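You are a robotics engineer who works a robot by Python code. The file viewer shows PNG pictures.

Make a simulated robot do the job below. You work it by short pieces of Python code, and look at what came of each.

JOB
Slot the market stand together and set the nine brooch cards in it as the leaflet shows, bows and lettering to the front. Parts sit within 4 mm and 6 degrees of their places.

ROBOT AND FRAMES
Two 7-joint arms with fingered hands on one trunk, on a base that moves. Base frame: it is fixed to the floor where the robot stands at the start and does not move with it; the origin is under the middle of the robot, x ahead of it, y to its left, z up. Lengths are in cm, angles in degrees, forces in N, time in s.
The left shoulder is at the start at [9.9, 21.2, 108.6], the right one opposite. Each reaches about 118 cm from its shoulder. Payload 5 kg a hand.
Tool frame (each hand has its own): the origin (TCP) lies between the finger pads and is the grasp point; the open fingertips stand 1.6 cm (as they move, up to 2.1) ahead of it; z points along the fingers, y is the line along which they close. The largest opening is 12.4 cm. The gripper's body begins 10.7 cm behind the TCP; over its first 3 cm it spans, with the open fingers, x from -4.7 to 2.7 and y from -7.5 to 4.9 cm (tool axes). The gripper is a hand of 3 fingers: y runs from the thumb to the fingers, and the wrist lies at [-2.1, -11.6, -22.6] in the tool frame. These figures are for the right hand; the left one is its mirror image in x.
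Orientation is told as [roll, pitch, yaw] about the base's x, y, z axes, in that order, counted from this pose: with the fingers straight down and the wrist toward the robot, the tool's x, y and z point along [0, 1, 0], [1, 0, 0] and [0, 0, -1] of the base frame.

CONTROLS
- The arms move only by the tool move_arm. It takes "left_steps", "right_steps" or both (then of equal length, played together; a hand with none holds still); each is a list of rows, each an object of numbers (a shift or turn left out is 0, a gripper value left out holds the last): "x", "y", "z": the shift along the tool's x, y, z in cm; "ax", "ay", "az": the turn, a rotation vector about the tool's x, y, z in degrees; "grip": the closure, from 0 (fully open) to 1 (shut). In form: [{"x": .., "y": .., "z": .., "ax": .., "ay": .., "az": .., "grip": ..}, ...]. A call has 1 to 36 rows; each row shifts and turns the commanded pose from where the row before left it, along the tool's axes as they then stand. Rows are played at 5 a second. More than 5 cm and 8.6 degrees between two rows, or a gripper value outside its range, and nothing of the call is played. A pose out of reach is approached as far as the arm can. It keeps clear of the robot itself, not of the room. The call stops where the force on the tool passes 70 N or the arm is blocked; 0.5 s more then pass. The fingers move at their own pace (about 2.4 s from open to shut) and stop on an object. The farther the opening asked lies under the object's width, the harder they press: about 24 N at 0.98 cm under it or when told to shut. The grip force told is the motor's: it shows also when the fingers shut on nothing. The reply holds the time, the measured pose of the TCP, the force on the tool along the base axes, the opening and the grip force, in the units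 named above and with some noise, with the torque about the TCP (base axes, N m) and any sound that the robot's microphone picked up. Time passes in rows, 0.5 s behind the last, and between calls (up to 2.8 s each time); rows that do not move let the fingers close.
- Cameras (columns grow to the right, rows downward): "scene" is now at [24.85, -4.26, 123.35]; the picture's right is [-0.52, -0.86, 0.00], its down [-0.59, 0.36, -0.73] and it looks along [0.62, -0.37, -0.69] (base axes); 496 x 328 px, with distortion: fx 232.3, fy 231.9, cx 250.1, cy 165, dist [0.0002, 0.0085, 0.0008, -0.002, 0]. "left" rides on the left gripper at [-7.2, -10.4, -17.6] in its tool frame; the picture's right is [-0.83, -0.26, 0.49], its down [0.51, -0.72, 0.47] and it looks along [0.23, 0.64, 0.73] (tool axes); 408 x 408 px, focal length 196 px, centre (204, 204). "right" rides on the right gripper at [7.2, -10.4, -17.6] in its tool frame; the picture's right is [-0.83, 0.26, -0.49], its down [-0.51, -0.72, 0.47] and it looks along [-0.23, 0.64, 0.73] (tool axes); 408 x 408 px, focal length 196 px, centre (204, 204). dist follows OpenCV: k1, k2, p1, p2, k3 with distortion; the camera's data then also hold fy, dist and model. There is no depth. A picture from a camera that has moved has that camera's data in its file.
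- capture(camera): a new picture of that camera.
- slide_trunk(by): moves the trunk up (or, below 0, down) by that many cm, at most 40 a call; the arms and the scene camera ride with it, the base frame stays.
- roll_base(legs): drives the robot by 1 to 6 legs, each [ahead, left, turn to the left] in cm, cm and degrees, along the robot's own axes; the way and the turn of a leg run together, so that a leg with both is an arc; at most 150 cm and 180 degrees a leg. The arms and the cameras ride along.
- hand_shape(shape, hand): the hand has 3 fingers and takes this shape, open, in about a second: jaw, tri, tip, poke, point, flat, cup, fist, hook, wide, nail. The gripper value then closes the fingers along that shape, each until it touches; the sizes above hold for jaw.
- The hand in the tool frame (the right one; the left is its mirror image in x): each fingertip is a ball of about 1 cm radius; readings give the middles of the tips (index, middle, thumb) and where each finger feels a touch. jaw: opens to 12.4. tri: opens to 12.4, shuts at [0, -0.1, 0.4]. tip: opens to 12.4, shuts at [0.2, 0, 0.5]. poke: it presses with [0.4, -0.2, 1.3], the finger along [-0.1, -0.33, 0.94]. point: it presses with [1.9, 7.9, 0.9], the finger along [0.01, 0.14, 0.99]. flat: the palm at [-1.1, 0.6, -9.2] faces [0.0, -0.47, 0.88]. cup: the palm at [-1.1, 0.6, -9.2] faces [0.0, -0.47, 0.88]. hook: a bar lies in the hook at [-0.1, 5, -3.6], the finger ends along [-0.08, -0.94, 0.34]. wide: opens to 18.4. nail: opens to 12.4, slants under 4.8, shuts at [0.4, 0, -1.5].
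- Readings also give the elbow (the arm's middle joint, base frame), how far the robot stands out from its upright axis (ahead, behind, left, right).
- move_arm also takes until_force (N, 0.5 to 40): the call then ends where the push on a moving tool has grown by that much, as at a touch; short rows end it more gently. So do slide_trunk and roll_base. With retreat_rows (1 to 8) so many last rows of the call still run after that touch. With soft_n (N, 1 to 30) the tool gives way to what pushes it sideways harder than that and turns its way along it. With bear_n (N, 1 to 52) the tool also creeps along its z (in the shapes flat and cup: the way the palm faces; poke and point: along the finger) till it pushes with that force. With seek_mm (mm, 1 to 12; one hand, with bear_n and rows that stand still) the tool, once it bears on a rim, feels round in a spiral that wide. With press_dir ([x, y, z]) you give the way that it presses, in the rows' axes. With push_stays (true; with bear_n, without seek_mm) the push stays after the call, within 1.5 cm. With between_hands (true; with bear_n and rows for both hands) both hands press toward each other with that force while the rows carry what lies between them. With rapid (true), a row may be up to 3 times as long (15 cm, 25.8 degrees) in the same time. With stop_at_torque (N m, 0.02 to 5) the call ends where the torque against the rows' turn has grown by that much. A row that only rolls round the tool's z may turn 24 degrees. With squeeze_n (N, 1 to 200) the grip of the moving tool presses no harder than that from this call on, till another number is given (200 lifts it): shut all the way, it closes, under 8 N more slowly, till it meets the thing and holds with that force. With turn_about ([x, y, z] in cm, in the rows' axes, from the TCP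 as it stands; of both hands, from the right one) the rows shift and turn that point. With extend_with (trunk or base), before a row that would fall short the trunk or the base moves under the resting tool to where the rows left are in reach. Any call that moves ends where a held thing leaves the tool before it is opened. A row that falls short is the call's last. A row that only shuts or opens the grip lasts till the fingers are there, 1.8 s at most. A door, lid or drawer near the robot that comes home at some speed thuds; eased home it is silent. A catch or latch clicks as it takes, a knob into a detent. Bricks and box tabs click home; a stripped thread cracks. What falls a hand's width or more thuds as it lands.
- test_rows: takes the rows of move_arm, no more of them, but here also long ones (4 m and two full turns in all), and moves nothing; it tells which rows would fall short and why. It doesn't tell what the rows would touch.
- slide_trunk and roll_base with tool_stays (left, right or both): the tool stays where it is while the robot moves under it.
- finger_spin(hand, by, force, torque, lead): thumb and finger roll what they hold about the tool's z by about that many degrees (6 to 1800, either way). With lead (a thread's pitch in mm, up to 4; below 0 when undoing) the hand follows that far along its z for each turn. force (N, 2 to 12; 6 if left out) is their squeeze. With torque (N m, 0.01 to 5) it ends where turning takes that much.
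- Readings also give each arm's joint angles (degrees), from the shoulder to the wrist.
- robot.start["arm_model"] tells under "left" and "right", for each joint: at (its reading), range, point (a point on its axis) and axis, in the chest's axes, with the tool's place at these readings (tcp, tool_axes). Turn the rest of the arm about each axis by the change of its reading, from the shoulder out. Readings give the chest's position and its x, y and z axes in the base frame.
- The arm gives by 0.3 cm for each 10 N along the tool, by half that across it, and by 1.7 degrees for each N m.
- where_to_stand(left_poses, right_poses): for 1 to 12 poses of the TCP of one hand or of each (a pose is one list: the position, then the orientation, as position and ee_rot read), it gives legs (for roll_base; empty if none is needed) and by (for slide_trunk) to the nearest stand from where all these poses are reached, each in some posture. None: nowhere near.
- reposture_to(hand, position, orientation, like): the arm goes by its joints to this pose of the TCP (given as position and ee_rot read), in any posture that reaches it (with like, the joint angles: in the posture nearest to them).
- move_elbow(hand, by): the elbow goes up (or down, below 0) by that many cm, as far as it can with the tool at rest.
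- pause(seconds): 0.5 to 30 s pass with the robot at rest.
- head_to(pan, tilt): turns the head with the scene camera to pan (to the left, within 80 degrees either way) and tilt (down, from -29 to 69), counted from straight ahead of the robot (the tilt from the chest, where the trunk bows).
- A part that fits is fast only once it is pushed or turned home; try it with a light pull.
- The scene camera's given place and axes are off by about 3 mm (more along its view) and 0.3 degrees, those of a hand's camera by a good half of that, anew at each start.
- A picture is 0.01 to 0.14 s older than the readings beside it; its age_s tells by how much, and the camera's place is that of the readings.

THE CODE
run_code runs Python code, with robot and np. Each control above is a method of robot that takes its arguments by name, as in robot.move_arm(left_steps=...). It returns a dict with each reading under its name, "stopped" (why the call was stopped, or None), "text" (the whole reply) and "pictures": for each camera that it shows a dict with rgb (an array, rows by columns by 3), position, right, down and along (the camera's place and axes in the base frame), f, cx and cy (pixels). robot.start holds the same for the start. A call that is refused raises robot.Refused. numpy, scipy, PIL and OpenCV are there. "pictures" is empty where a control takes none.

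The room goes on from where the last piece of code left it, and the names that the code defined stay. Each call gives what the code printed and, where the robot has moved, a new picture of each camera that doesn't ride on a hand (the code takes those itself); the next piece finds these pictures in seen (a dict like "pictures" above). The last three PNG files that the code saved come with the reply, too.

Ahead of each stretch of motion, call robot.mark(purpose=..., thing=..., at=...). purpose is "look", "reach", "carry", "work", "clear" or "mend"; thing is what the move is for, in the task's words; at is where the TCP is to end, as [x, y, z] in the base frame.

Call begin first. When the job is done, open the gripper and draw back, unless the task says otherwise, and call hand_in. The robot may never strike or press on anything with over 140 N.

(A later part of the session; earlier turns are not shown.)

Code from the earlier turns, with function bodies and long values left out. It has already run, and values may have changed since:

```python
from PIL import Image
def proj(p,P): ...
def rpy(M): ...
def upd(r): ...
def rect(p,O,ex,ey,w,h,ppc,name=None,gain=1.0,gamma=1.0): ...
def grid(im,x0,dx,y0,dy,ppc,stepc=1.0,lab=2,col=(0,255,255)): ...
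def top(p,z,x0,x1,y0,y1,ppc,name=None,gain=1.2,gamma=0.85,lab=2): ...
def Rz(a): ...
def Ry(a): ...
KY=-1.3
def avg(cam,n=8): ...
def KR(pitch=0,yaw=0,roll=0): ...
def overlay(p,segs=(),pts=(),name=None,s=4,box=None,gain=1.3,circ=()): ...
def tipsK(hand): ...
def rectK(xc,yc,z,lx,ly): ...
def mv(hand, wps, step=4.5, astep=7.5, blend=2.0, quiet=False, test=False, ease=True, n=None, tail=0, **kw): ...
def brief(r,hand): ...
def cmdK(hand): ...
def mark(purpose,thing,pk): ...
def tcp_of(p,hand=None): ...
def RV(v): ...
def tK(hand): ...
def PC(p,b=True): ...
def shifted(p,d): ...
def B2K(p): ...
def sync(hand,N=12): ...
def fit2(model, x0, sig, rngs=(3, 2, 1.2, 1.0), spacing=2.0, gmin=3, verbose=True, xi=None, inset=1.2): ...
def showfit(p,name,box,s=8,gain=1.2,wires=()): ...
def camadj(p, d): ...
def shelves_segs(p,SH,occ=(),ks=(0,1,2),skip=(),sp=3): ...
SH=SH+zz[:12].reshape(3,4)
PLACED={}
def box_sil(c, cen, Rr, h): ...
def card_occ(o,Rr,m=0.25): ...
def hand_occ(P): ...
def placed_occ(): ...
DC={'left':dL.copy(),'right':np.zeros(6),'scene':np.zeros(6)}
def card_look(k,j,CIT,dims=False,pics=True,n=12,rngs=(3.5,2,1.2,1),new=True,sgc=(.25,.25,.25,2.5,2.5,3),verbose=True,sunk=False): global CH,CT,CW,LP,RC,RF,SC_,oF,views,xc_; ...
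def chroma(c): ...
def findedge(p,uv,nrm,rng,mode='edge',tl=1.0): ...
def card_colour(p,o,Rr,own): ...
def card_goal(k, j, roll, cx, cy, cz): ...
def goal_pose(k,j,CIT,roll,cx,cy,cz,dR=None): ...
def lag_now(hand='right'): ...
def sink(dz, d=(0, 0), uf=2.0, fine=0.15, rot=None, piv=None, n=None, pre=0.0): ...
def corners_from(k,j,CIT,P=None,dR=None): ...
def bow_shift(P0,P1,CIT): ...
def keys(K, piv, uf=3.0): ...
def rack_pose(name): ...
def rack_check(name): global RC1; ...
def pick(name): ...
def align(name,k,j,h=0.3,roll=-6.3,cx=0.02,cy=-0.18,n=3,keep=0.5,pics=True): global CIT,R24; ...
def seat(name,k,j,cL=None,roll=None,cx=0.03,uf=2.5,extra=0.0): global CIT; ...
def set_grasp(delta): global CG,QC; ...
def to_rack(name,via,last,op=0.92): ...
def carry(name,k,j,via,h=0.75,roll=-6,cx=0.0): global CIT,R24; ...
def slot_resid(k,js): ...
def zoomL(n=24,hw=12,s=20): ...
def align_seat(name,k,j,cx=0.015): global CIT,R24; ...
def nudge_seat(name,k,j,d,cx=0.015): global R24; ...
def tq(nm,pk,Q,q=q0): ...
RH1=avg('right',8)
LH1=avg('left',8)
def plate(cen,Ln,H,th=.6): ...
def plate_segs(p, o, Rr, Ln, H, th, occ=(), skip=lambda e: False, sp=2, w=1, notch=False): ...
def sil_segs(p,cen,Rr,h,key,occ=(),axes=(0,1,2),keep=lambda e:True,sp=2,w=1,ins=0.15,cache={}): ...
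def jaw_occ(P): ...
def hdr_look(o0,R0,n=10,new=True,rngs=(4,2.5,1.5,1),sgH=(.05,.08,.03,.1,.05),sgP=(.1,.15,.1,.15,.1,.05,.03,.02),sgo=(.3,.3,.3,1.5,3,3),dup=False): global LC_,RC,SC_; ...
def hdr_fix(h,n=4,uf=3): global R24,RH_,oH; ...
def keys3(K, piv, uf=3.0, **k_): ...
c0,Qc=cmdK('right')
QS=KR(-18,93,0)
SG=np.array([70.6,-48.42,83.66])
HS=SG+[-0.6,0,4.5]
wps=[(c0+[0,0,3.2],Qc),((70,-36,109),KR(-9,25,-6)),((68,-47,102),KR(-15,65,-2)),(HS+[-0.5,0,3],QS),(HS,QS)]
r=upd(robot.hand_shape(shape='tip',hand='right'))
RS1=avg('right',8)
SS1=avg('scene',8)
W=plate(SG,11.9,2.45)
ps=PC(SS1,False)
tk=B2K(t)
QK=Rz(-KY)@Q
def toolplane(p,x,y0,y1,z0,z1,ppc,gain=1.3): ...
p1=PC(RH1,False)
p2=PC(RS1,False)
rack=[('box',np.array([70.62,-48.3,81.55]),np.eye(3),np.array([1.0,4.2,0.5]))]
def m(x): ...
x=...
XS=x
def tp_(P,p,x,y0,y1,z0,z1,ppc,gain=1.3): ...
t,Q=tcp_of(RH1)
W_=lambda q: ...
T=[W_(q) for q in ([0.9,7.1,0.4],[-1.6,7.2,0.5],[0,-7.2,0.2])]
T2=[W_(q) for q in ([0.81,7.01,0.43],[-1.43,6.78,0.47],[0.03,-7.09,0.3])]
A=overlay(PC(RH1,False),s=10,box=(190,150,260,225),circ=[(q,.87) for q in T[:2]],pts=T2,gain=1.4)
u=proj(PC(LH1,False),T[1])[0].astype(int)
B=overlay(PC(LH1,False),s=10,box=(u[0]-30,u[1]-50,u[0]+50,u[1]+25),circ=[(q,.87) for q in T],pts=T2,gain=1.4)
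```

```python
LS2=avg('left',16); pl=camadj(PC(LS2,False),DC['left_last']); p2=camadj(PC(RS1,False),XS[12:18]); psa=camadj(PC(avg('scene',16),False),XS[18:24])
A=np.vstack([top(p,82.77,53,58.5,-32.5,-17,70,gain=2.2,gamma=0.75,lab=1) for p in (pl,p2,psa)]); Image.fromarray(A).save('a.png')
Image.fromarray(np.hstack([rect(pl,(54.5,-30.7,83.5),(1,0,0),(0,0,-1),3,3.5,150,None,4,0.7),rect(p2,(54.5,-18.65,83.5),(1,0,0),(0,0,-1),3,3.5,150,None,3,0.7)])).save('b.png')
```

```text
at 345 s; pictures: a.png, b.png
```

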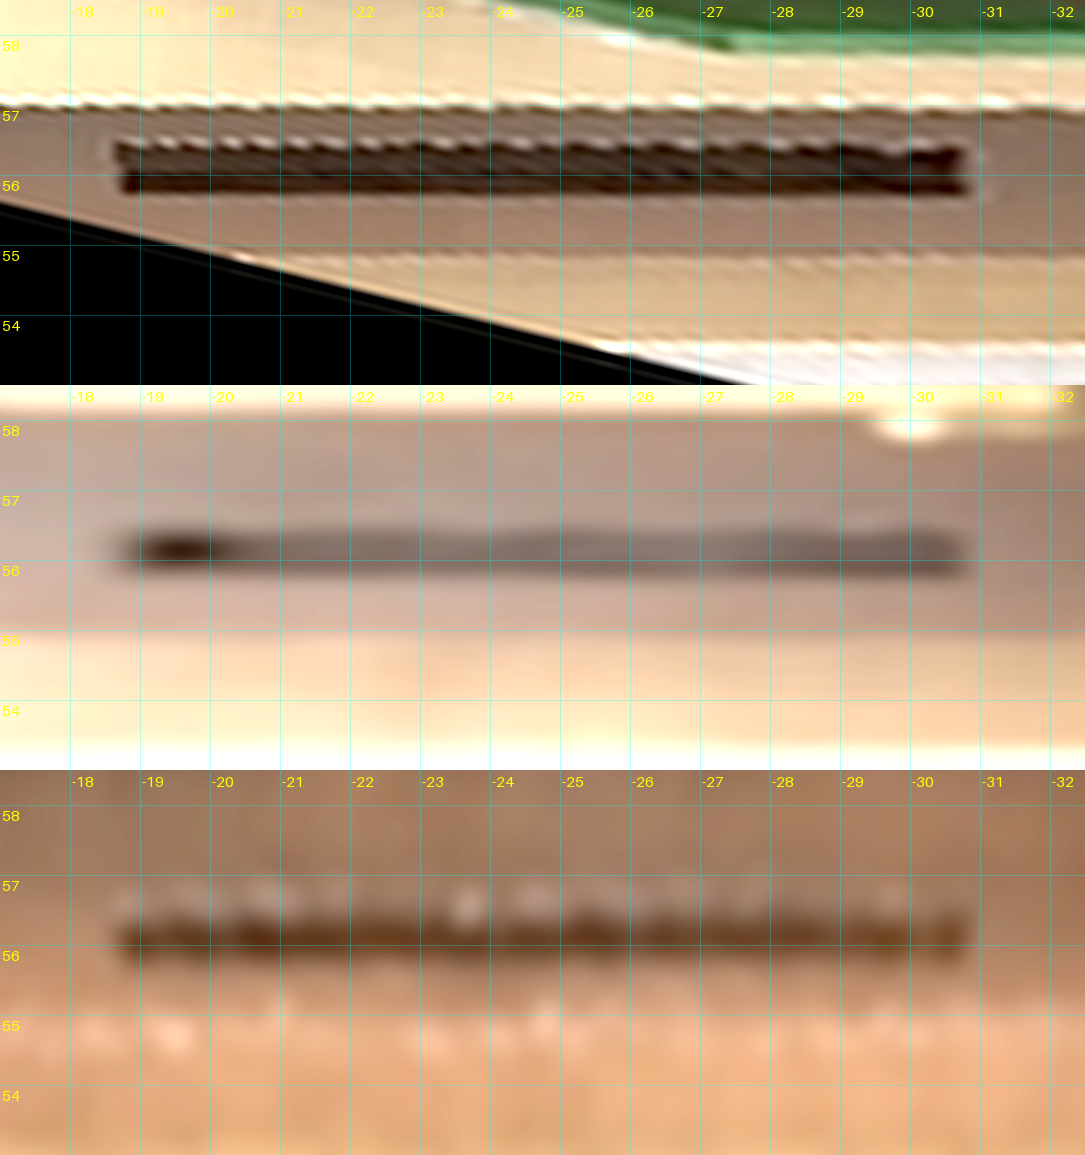

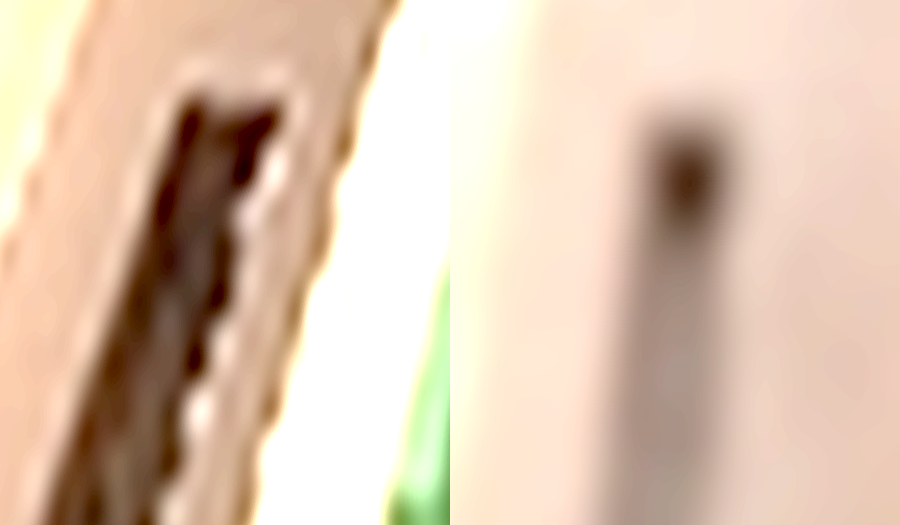

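```python
TT=np.array([0,-7.2,0.22]); TM=np.array([-1.6,7.2,0.5]); SG=np.array([70.71,-48.41,83.64])
def end_pose(mid,pitch=-8,TT=TT,TM=TM):
    # K-frame TCP and base-frame orientation that put the thumb-middle line along y through mid
    ey=(TM-TT)/np.linalg.norm(TM-TT); ez=np.array([0,0,-1.]); ez=ez-ey*(ez@ey); ez/=np.linalg.norm(ez); B=np.array([np.cross(ey,ez),ey,ez])
    QK=Ry(pitch)@B; return np.array(mid)-QK@((TT+TM)/2),Rz(KY)@QK
off=np.array([0.03,0.1,-0.07])
g,QE=end_pose(SG+[0,0,1.55]-off); print(g.round(2),rpy(QE))
mark('reach','name strip',g-[0,0,2.05])
r=upd(robot.hand_shape(shape='jaw',hand='right')); sync('right')
t=mv('right',[(g,QE)],step=1.0,astep=4,test=True); assert 'every row' in t
r=mv('right',[(g,QE)],step=1.0,astep=4,until_force=3); print(r['right_fingertips'],r['right_joint angles'],[t.round(2) for t in tipsK('right')])
RS2=avg('right',10); SS2=avg('scene',10)
t,Q=tcp_of(RS2); T=[B2K(t+Q@np.array(q)) for q in r['right_fingertips']]; W=plate(SG,12,2.6)
Image.fromarray(overlay(PC(RS2,False),W,s=8,box=(120,170,270,350),circ=[(t,.87) for t in T])).save('a.png')
Image.fromarray(overlay(PC(SS2,False),W,s=16,box=(270,115,345,175),gain=1.0,circ=[(t,.87) for t in T])).save('b.png')
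```

```text
[ 69.84 -48.61  85.5 ] [-8.07306478 -0.2090008  95.1323611 ]
4 every row is in reach
right fingertips at the last pose, as now bent (base frame): [[68.1, -41.7, 85.1], [70.4, -41.5, 85.2], [70.1, -55.9, 85.2]]
right K [ 69.95 -48.68  85.47] rot [-8.1, -0.5, 95.1] F [0.3, 0.3, -0.2] M [-0.01, 0.01, 0.01] gap 11.59 gf 0.1 t 349.7 stop None []
[[0.86, 7.08, 0.48], [-1.46, 7.03, 0.53], [-0.04, -7.21, 0.2]] [-48.9, 121.0, 81.4, 69.8, 131.3, -77.6, -92.6] [array([ 68.38, -41.73,  84.94]), array([ 70.68, -41.52,  85.21]), array([ 70.82, -55.84,  85.21])]
at 354 s; pictures: scene, a.png, b.png
```

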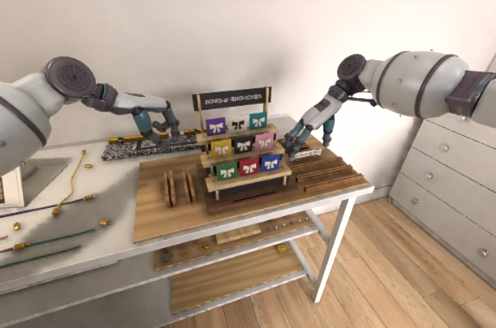

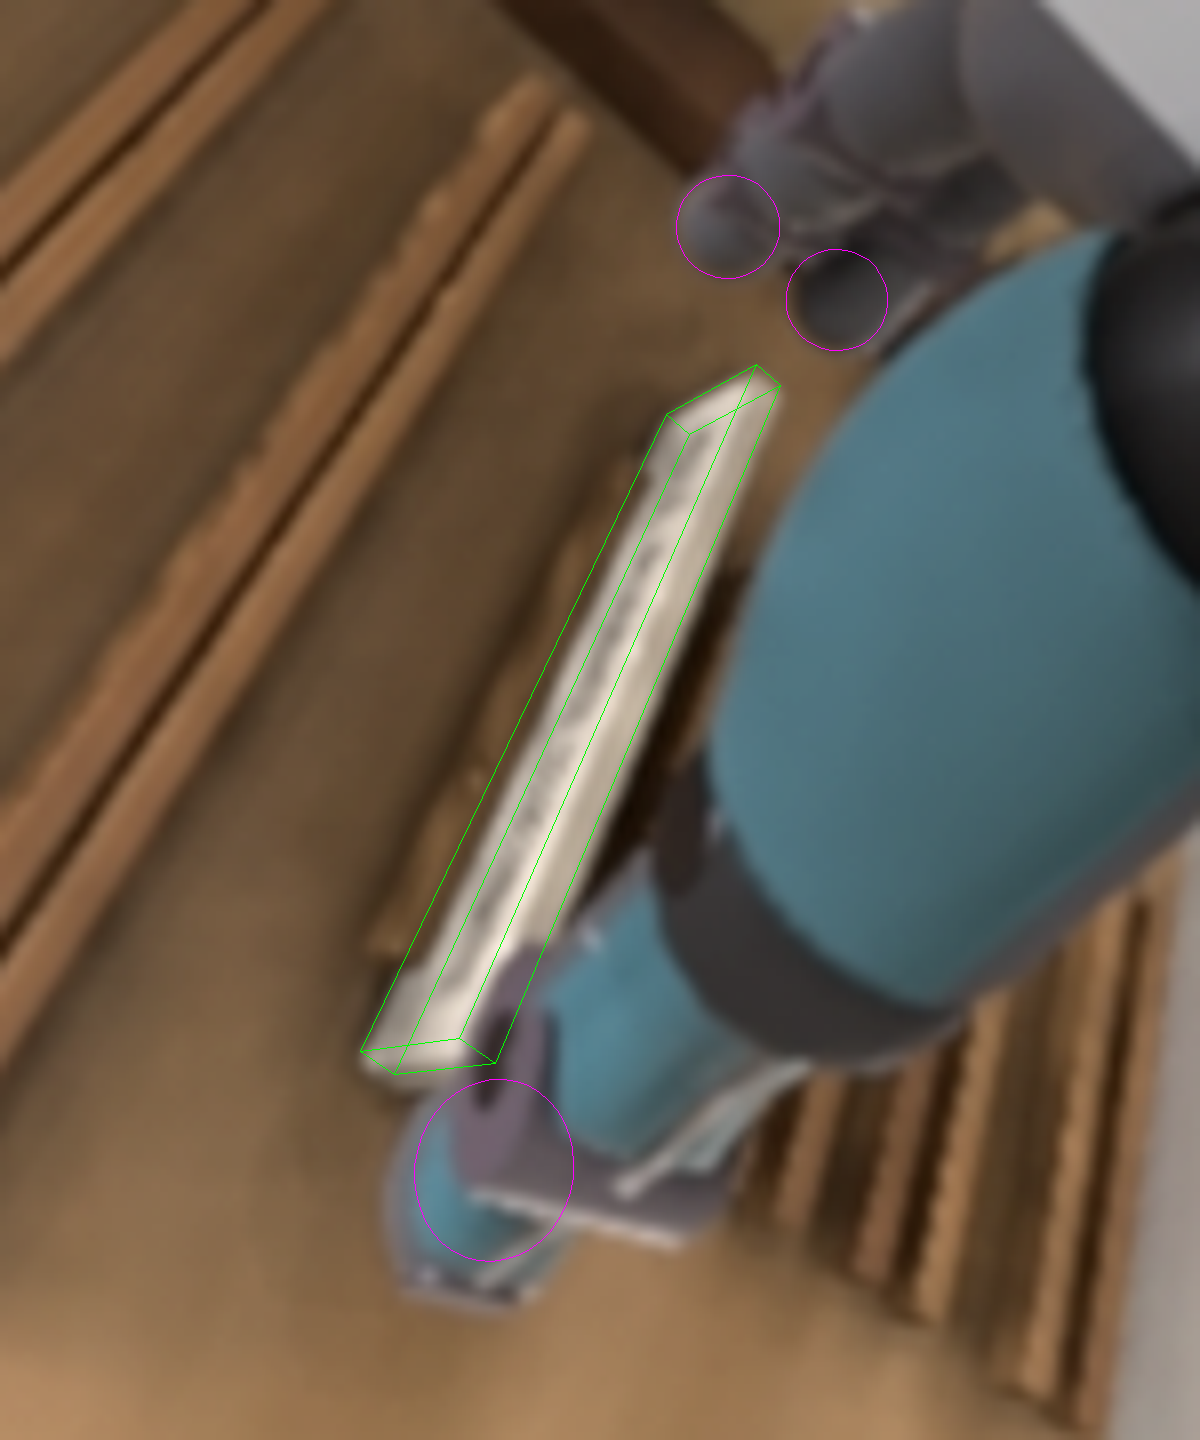

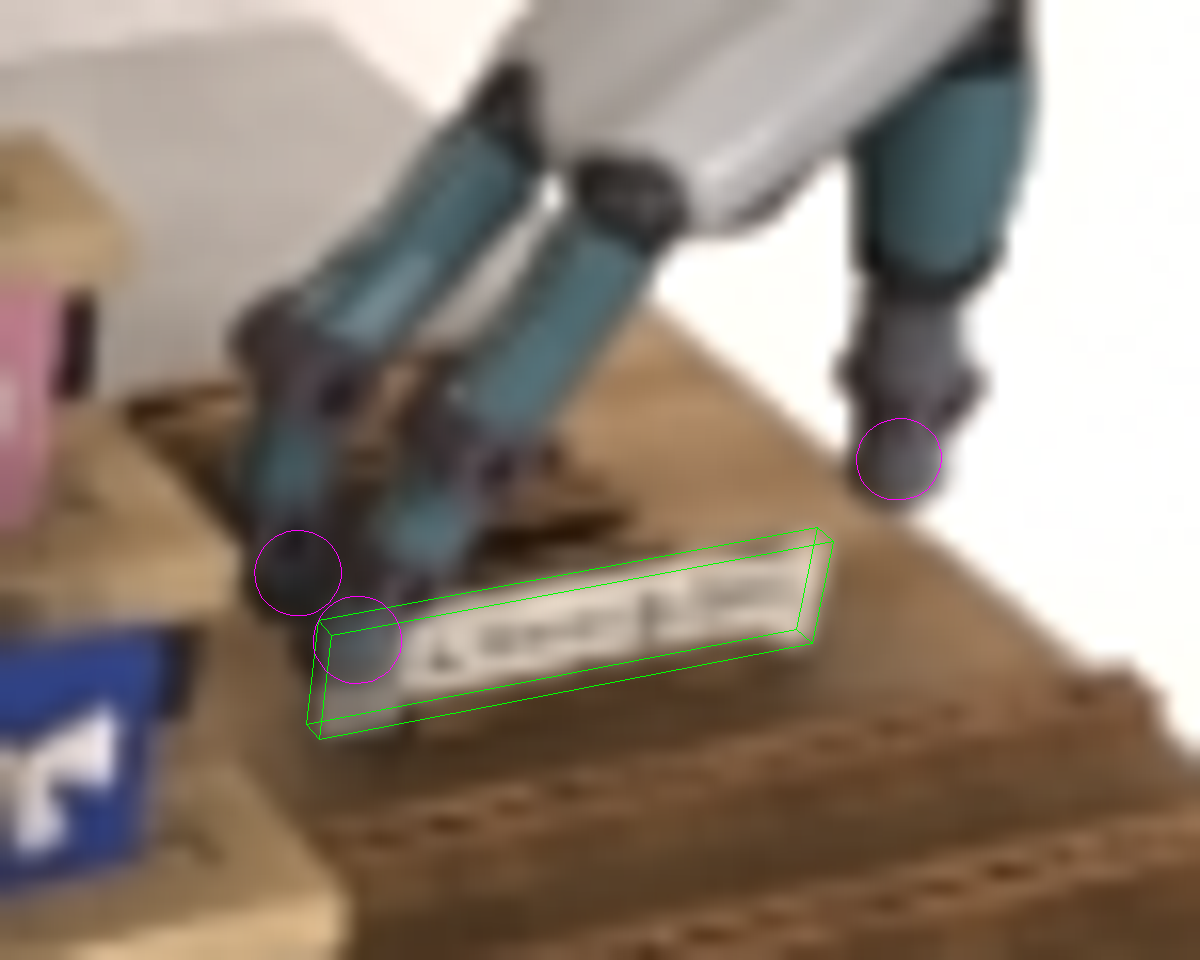

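```python
SD_=np.array([12.0,2.6,.62])
def open_occ(P,tips):
    t,Q=tcp_of(P); W=lambda q:B2K(t+Q@np.array(q)); I,M,T=[np.array(q) for q in tips]
    return [('sph',W(q),rr) for q,rr in ((I,1.15),(I+[0,-.6,-1.4],1.2),(I+[0,-1.2,-2.9],1.3),(I+[0,-1.8,-4.4],1.3),(M,1.15),(M+[0,.5,-1.5],1.2),(M+[0,.5,-3],1.3),(M+[0,0,-4.5],1.4),(T+[0,0,.3],1.3),(T+[0,0,-1],1.4),(T+[0,0,-2.2],1.65),(T+[0,.7,-3.7],1.45),(T+[0,1.3,-5.3],1.6),(T+[0,2,-7],2.2),(T+[0,3,-9],2.5))]
def rack_fit(P,S_,tips):
    pr=PC(P,False); pr['mask']=None; ps=PC(S_,False); sil_segs.E={}; oc=open_occ(P,tips)
    def m(x):
        o=SG+x[:3]; Rr=RV(x[3:6]); Ln,H,th=SD_; h=np.array([th/2,Ln/2,H/2]); cen=o+Rr@[0,0,-H/2]; S=[]
        b=camadj(pr,x[6:12]); c=camadj(ps,x[12:18])
        for nm,p in (('b',b),('c',c)): S+=sil_segs(p,cen,Rr,h,nm,occ=rack+oc,ins=.08,sp=1.5)
        S+=shelves_segs(c,SH,placed_occ(),skip=list(PLACED.values()))+shelves_segs(b,SH,placed_occ()+oc,ks=(0,1),skip=list(PLACED.values()))
        return S
    x=fit2(m,np.r_[np.zeros(6),off,0,0,0,XS[18:24]],np.r_[.06,.06,.05,.1,.5,.1,[.15]*3,[.2]*3,[.1]*3,[.15]*3],rngs=(3,2,1.2,1))
    t,Q=tcp_of(P); c=np.array([65.4,-24.7,91.]); o=SG+x[:3]
    rel=[(c+RV(x[9:12])@(B2K(t+Q@np.array(q))-c)+x[6:9]-o).round(2) for q in tips]; print('tips rel. to strip top centre',rel)
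    showfit(pr,'a.png',(120,170,270,350),s=7); return x,rel
x,rel=rack_fit(RS2,SS2,[[0.88,7.1,0.45],[-1.53,7.15,0.5],[-0.02,-7.2,0.2]])
```

```text
n 244 mad 0.17 x [ 0.03  0.01  0.   -0.    0.41  0.02  0.02  0.15 -0.04  0.02 -0.05 -0.21  0.16 -0.07 -0.03 -0.28  0.09 -0.09]
tips rel. to strip top centre [array([-2.56,  6.83,  1.3 ]), array([-0.19,  7.13,  1.59]), array([-0.22, -7.3 ,  1.59])]
at 354 s; pictures: a.png
```

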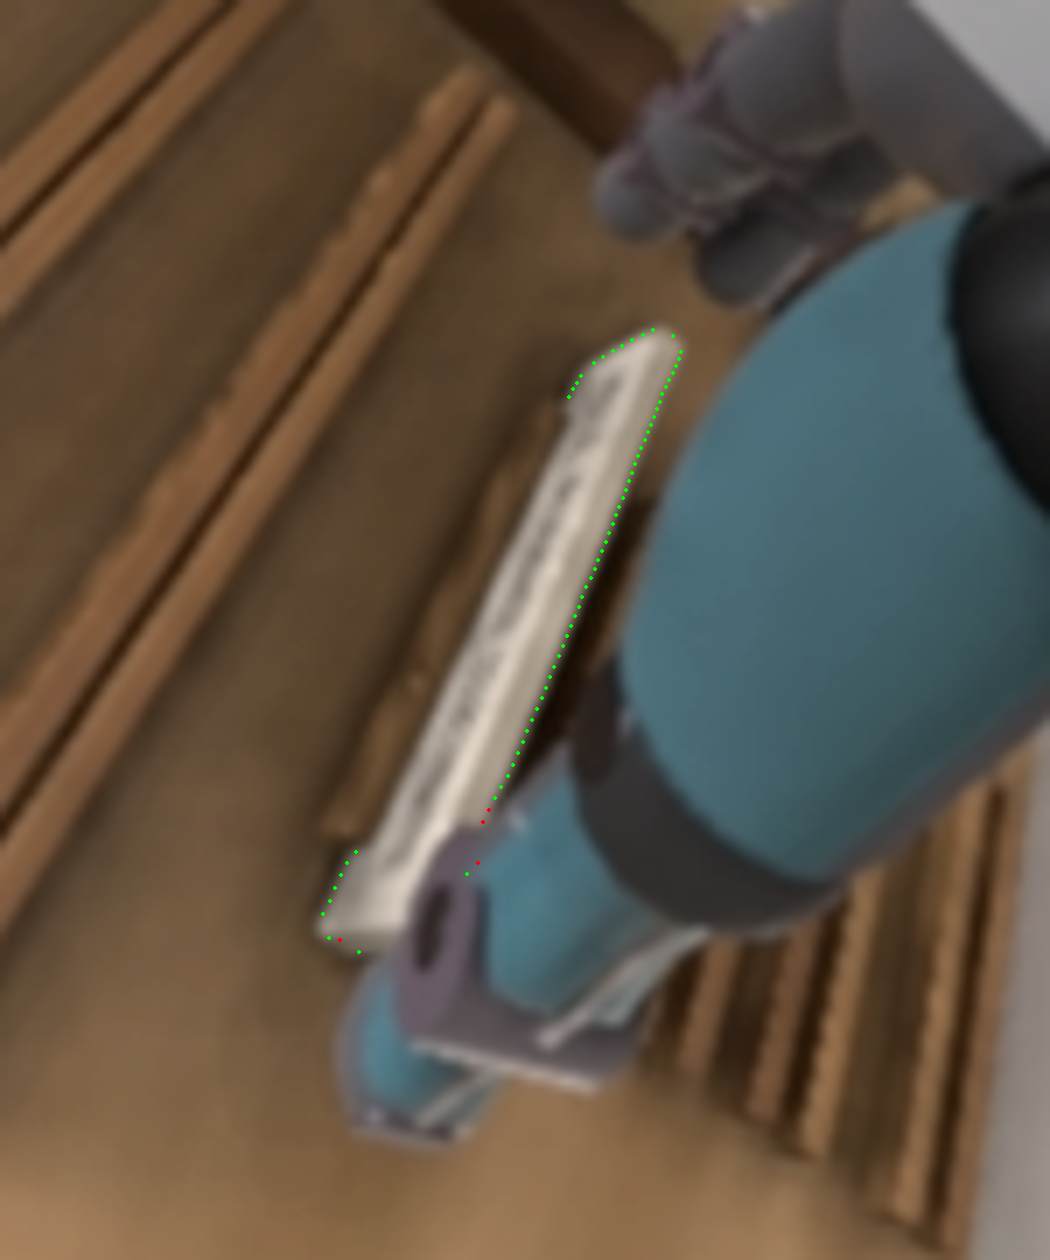

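```python
mark('reach','name strip',tK('right')+[0.2,0.07,-2.1])
z3=(0,0,0)
r=keys3([(z3,(0.12,0.04,-0.3)),(z3,(0.2,0.07,-0.7)),(z3,(0.2,0.07,-1.15)),(z3,(0.2,0.07,-1.55)),(z3,(0.2,0.07,-1.9)),(z3,(0.2,0.07,-2.1))],tK('right'),2.5); print(r['right_fingertips'])
RS3=avg('right',10); SS3=avg('scene',10)
x,rel=rack_fit(RS3,SS3,[[0.88,7.1,0.45],[-1.53,7.15,0.5],[-0.02,-7.2,0.2]])
Image.fromarray(overlay(PC(SS3,False),[],s=16,box=(270,115,345,175),gain=1.1)).save('b.png')
```

```text
moved [ 0.28  0.23 -2.12] F [-0.1, -0.3, -0.3] stop None of 6 [] None 358.1
[[0.86, 7.08, 0.48], [-1.46, 7.03, 0.53], [-0.04, -7.21, 0.2]]
n 222 mad 0.13 x [ 0.02  0.01 -0.01  0.01 -0.15 -0.01 -0.07  0.1   0.04 -0.13 -0.02 -0.05  0.16 -0.07 -0.03 -0.28  0.08 -0.1 ]
tips rel. to strip top centre [array([-2.3 ,  7.  , -0.67]), array([ 0.07,  7.3 , -0.38]), array([ 0.06, -7.13, -0.34])]
at 363 s; pictures: scene, a.png, b.png
```

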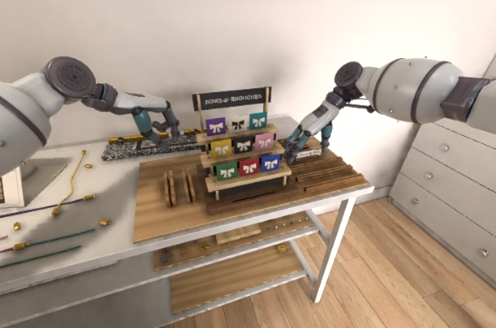

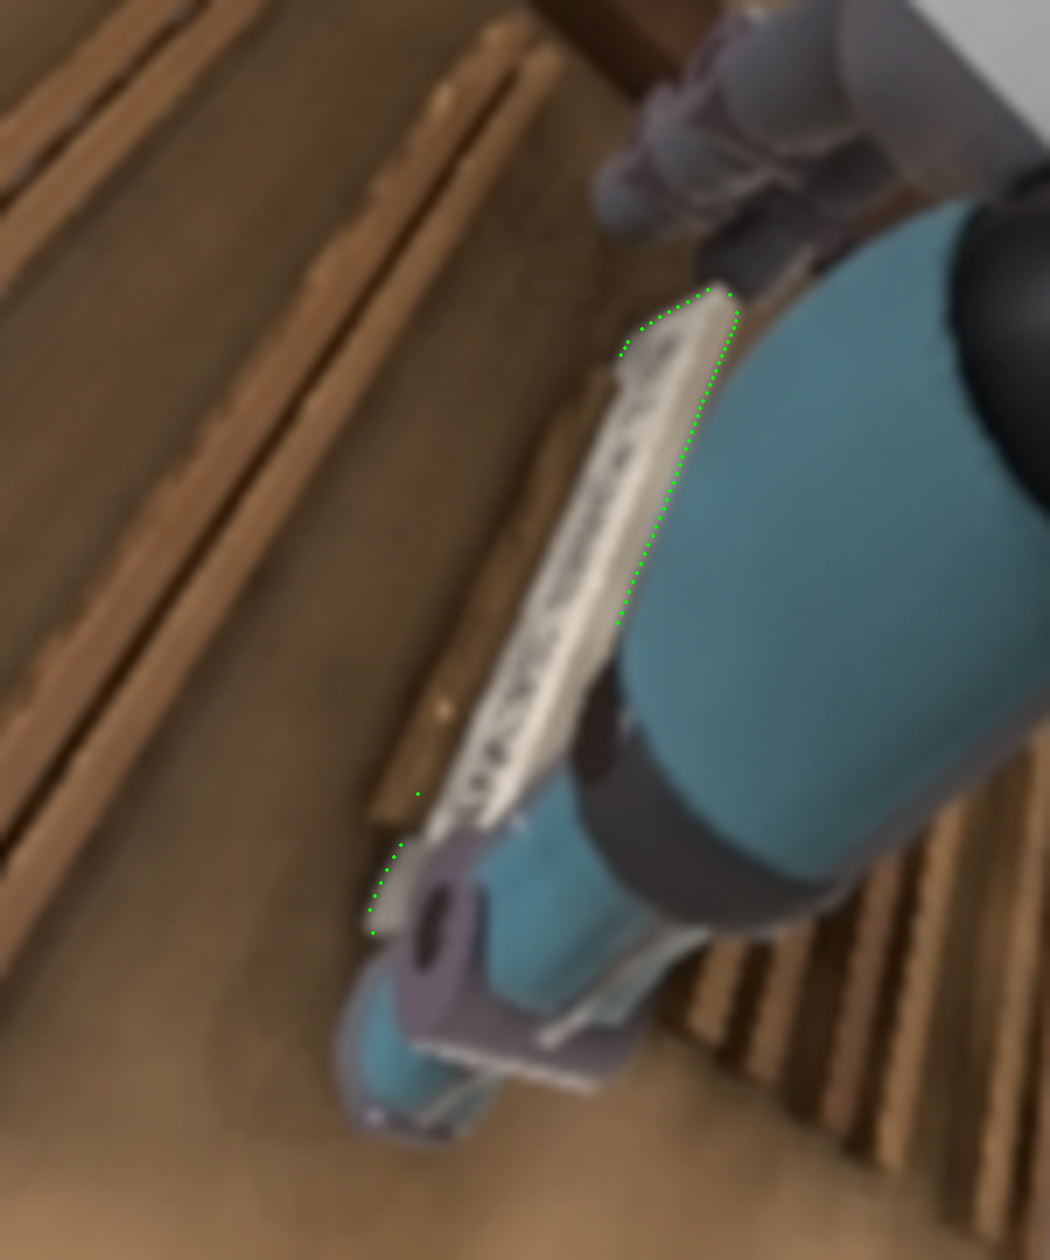

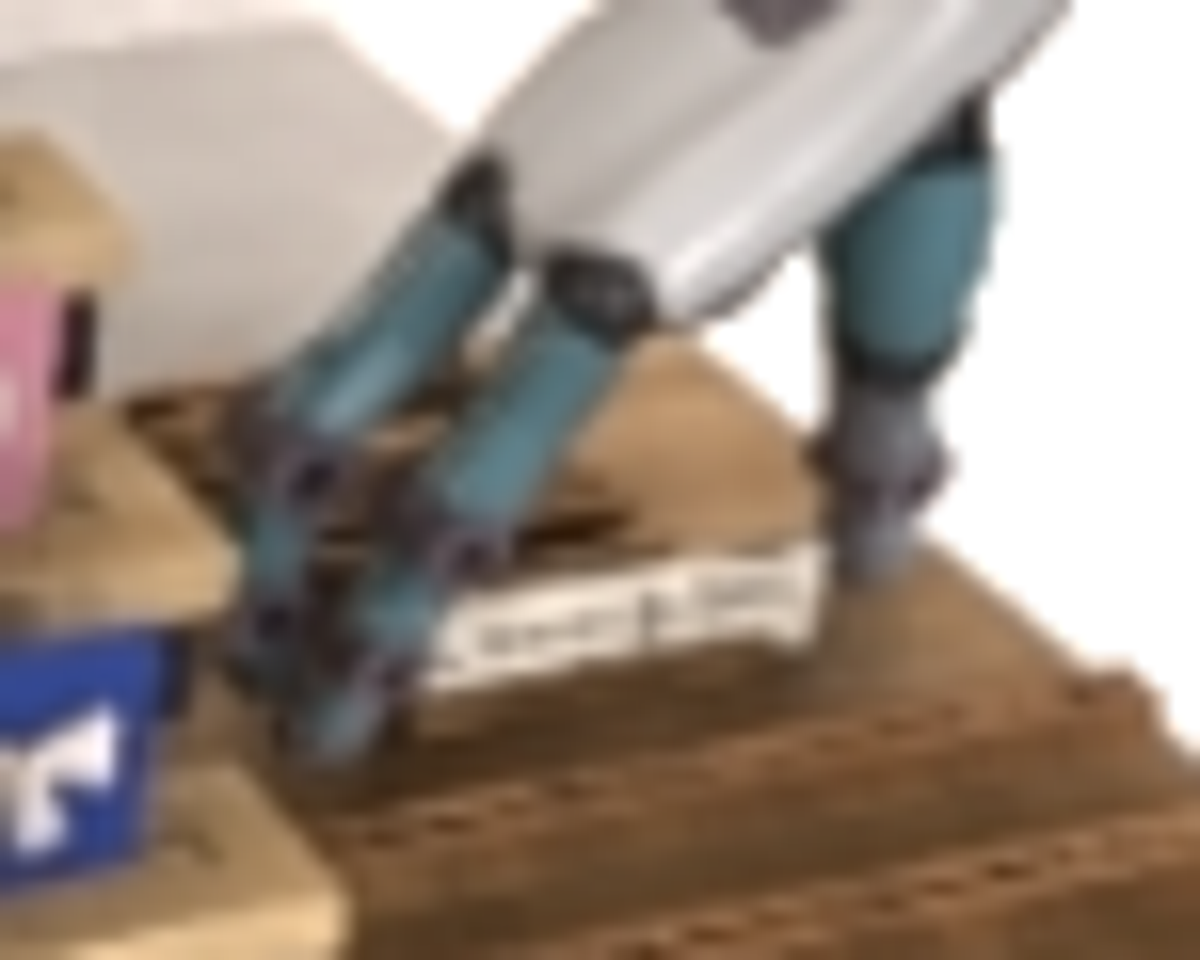

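```python
r=upd(robot.move_arm(right_steps=[{'grip':0.14}],squeeze_n=6)); brief(r,'right'); print(r['right_fingertips'],r.get('right_touch'))
RS4=avg('right',10); SS4=avg('scene',10)
x,rel=rack_fit(RS4,SS4,r['right_fingertips'])
```

```text
right K [ 70.06 -48.48  83.39] rot [-8.2, -0.5, 95.1] F [-0.5, 0.0, -0.4] M [0.04, 0.01, 0.05] gap 11.15 gf 6.4 t 365.9 stop None ['right_touch: [-, [-1.52, 6.4, 0.37], [0.06, -5.65, -0.04]]']
[[0.83, 6.02, 0.53], [-1.55, 7.11, 0.42], [0.1, -6.46, 0.4]] [None, [-1.52, 6.4, 0.37], [0.06, -5.65, -0.04]]
n 196 mad 0.22 x [ 0.02  0.1   0.03  0.07  0.43 -0.06 -0.07  0.05  0.06 -0.15  0.05  0.01  0.14 -0.08 -0.02 -0.34  0.07 -0.14]
tips rel. to strip top centre [array([-2.11,  5.79, -0.77]), array([ 0.1 ,  7.12, -0.33]), array([-0.07, -6.54, -0.58])]
at 366 s; pictures: scene, a.png
```

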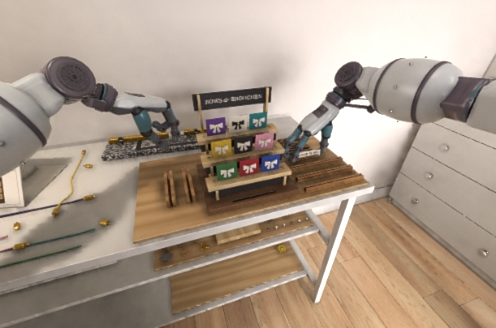

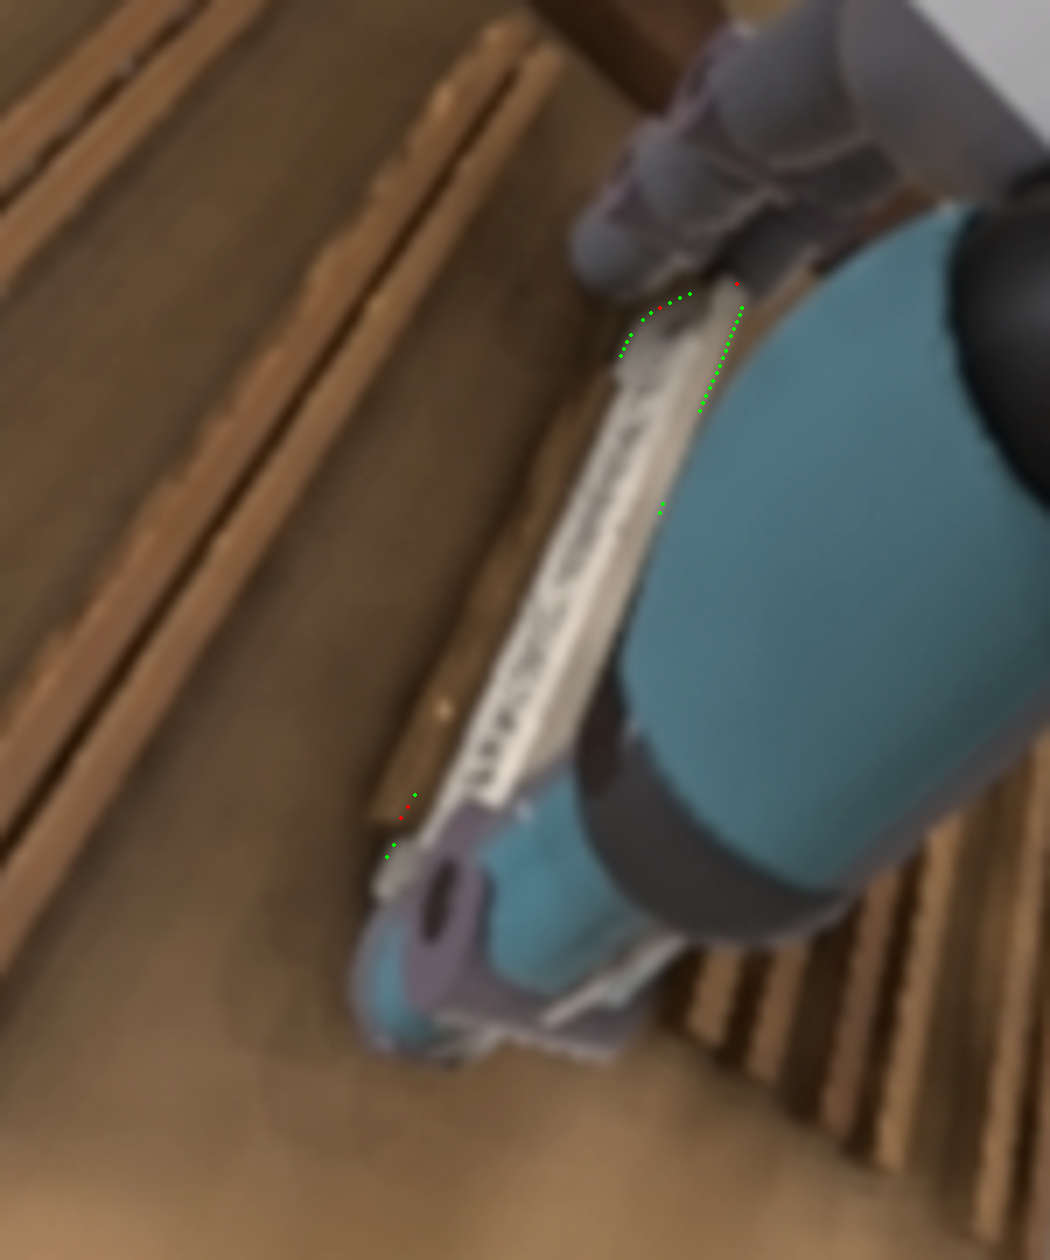

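```python
mark('carry','name strip',tK('right')+[0,0,0.7])
r=keys3([(z3,(0,0,0.25)),(z3,(0,0,0.7))],tK('right'),3); print(r['right_fingertips'],r['right_grasp_force'],r['right_finger_gap'])
RS5=avg('right',10); SS5=avg('scene',10)
bx=(120,170,270,350)
Image.fromarray(np.hstack([overlay(PC(P,False),[],s=5,box=bx,gain=1.2) for P in (RS4,RS5)])).save('a.png')
Image.fromarray(np.hstack([overlay(PC(P,False),[],s=14,box=(280,130,335,170),gain=1.1) for P in (SS4,SS5)])).save('b.png')
```

```text
moved [-0.06 -0.11  0.6 ] F [0.4, -0.5, 1.1] stop None of 2 [] [None, [-1.44, 6.31, 0.36], [-0.07, -5.62, 0.03]] 366.6
[[0.83, 6.02, 0.53], [-1.55, 7.11, 0.42], [-0.05, -6.5, 0.47]] 5.7 11.18
at 367 s; pictures: scene, a.png, b.png
```

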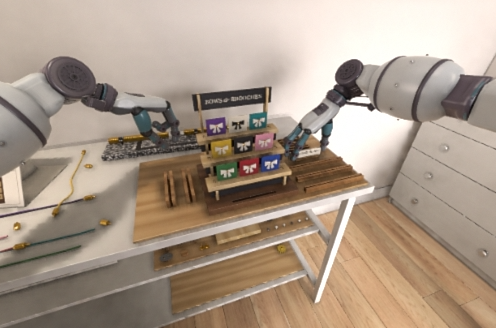

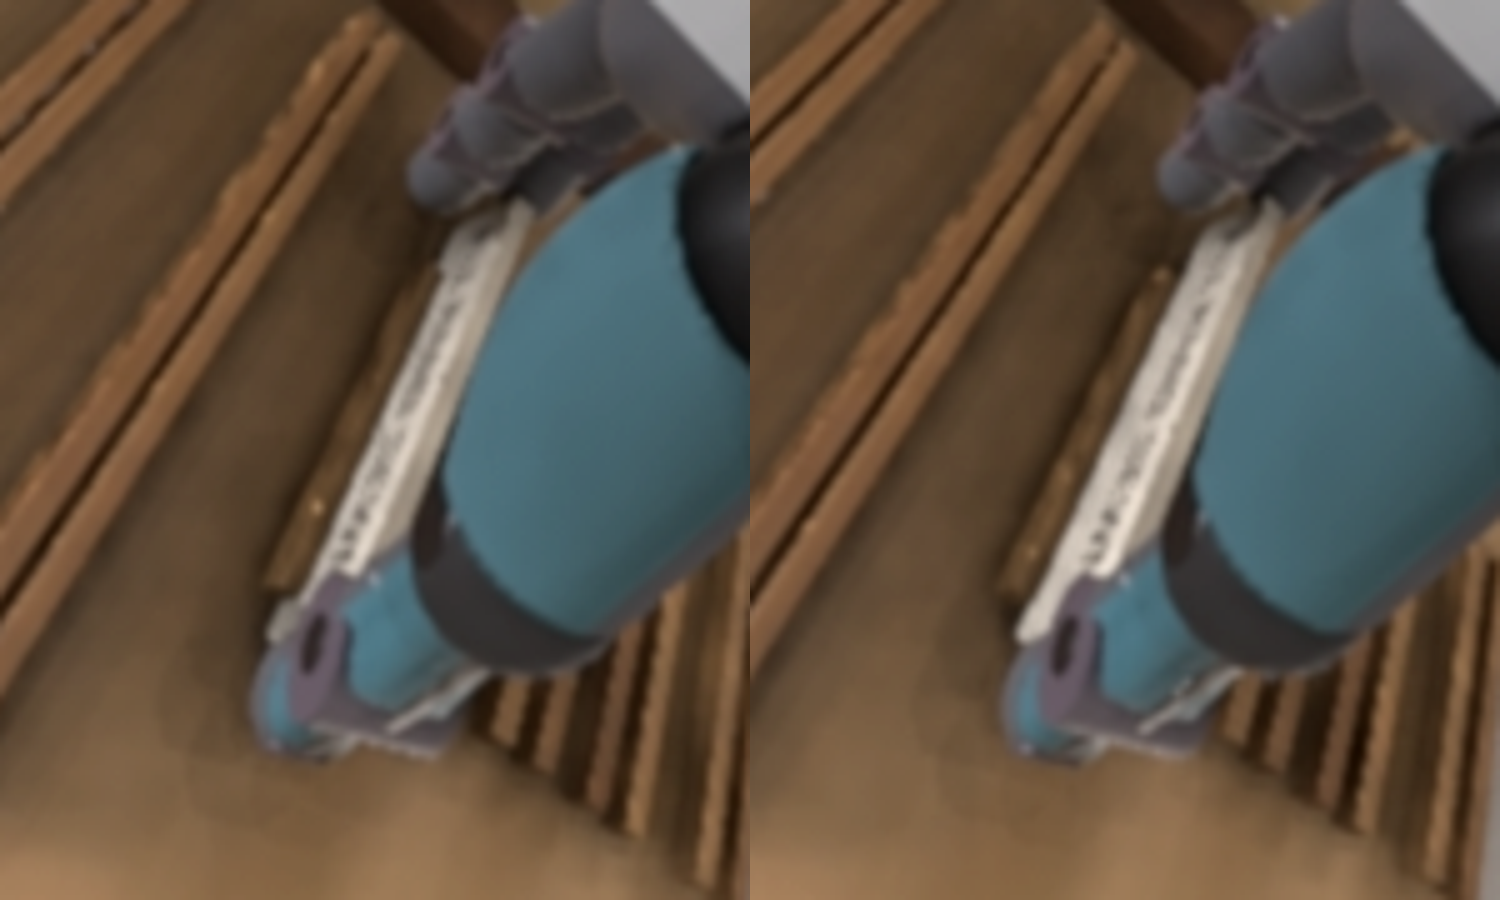

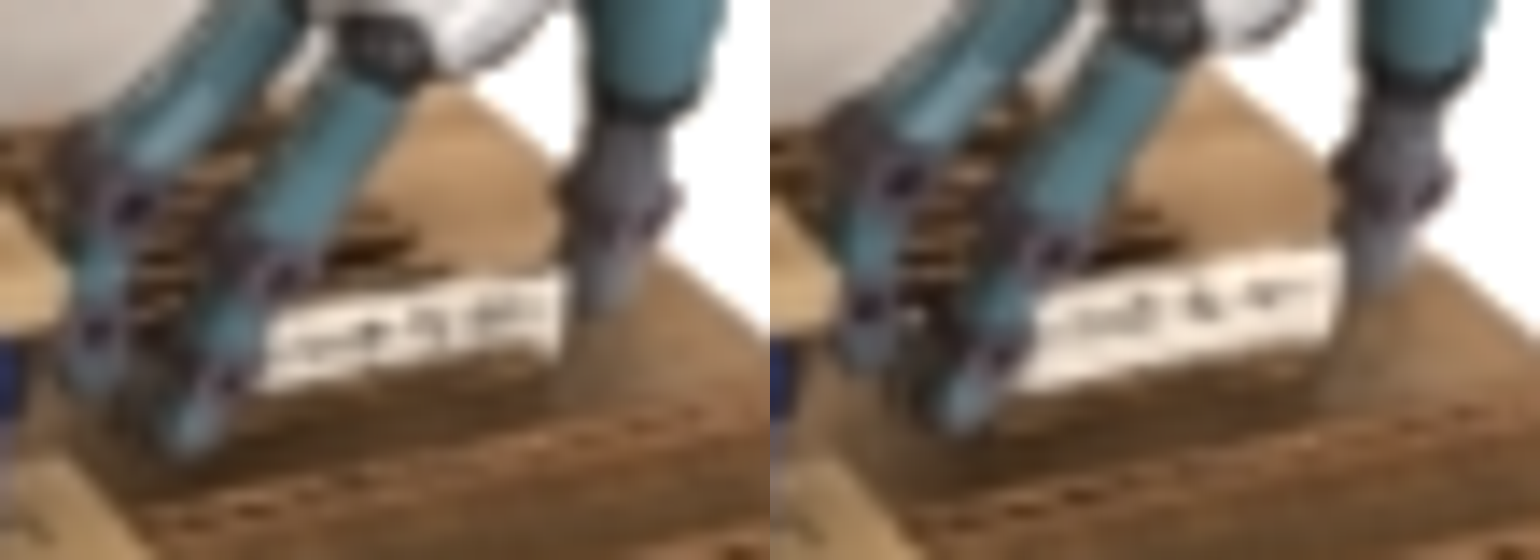

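```python
c0,Qc=cmdK('right'); hv=c0+[-14.7,23.35,1.8]; mark('carry','name strip',hv)
wps=[(c0+[0,0,1.2],Qc),(c0+[-2,0,2.6],Qc),(c0+[-15.7,0,2.6],Qc),(hv+[-1.0,-2,0.7],Qc),(hv+[-0.3,0,0.35],Qc),(hv,Qc)]
t=mv('right',wps,step=3.0,astep=6,blend=3,test=True); assert 'every row' in t
r=mv('right',wps,step=3.0,astep=6,blend=3); print(r['right_fingertips'],r['right_joint angles'])
RC=avg('right',10); LC_=avg('left',10); SC_=avg('scene',10)
o=np.array([56.02,-24.73,86.07]); W=plate(o,12,2.6)+[(rectK(56.08,-24.73,82.77,.7,12.12),'yellow')]
Image.fromarray(overlay(PC(RC,False),W,s=7,box=(110,160,280,340),gain=1.3)).save('a.png')
u=proj(PC(LC_,False),o)[0].astype(int); Image.fromarray(overlay(PC(LC_,False),W,s=9,box=(408-90,u[1]-75,408,u[1]+55),gain=1.5)).save('b.png')
u=proj(PC(SC_,False),o)[0].astype(int); Image.fromarray(overlay(PC(SC_,False),W,s=13,box=(u[0]-50,u[1]-40,u[0]+50,u[1]+25),gain=1.2)).save('c.png')
```

```text
15 every row is in reach
right fingertips at the last pose, as now bent (base frame): [[54.3, -19.0, 85.3], [56.6, -17.7, 85.8], [56.2, -31.4, 85.5]]
right K [ 55.33 -25.17  85.93] rot [-8.2, -0.4, 95.0] F [0.5, 0.0, -0.2] M [-0.01, 0.0, 0.03] gap 11.19 gf 5.8 t 370.1 stop None ['right_touch: [-, [-1.53, 6.33, 0.38], [-0.02, -5.56, 0.07]]']
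[[0.83, 6.02, 0.53], [-1.46, 6.99, 0.5], [-0.05, -6.5, 0.47]] [-46.3, 117.6, 80.4, 110.0, 118.6, -57.1, -59.1]
at 370 s; pictures: scene, a.png, b.png, c.png
```

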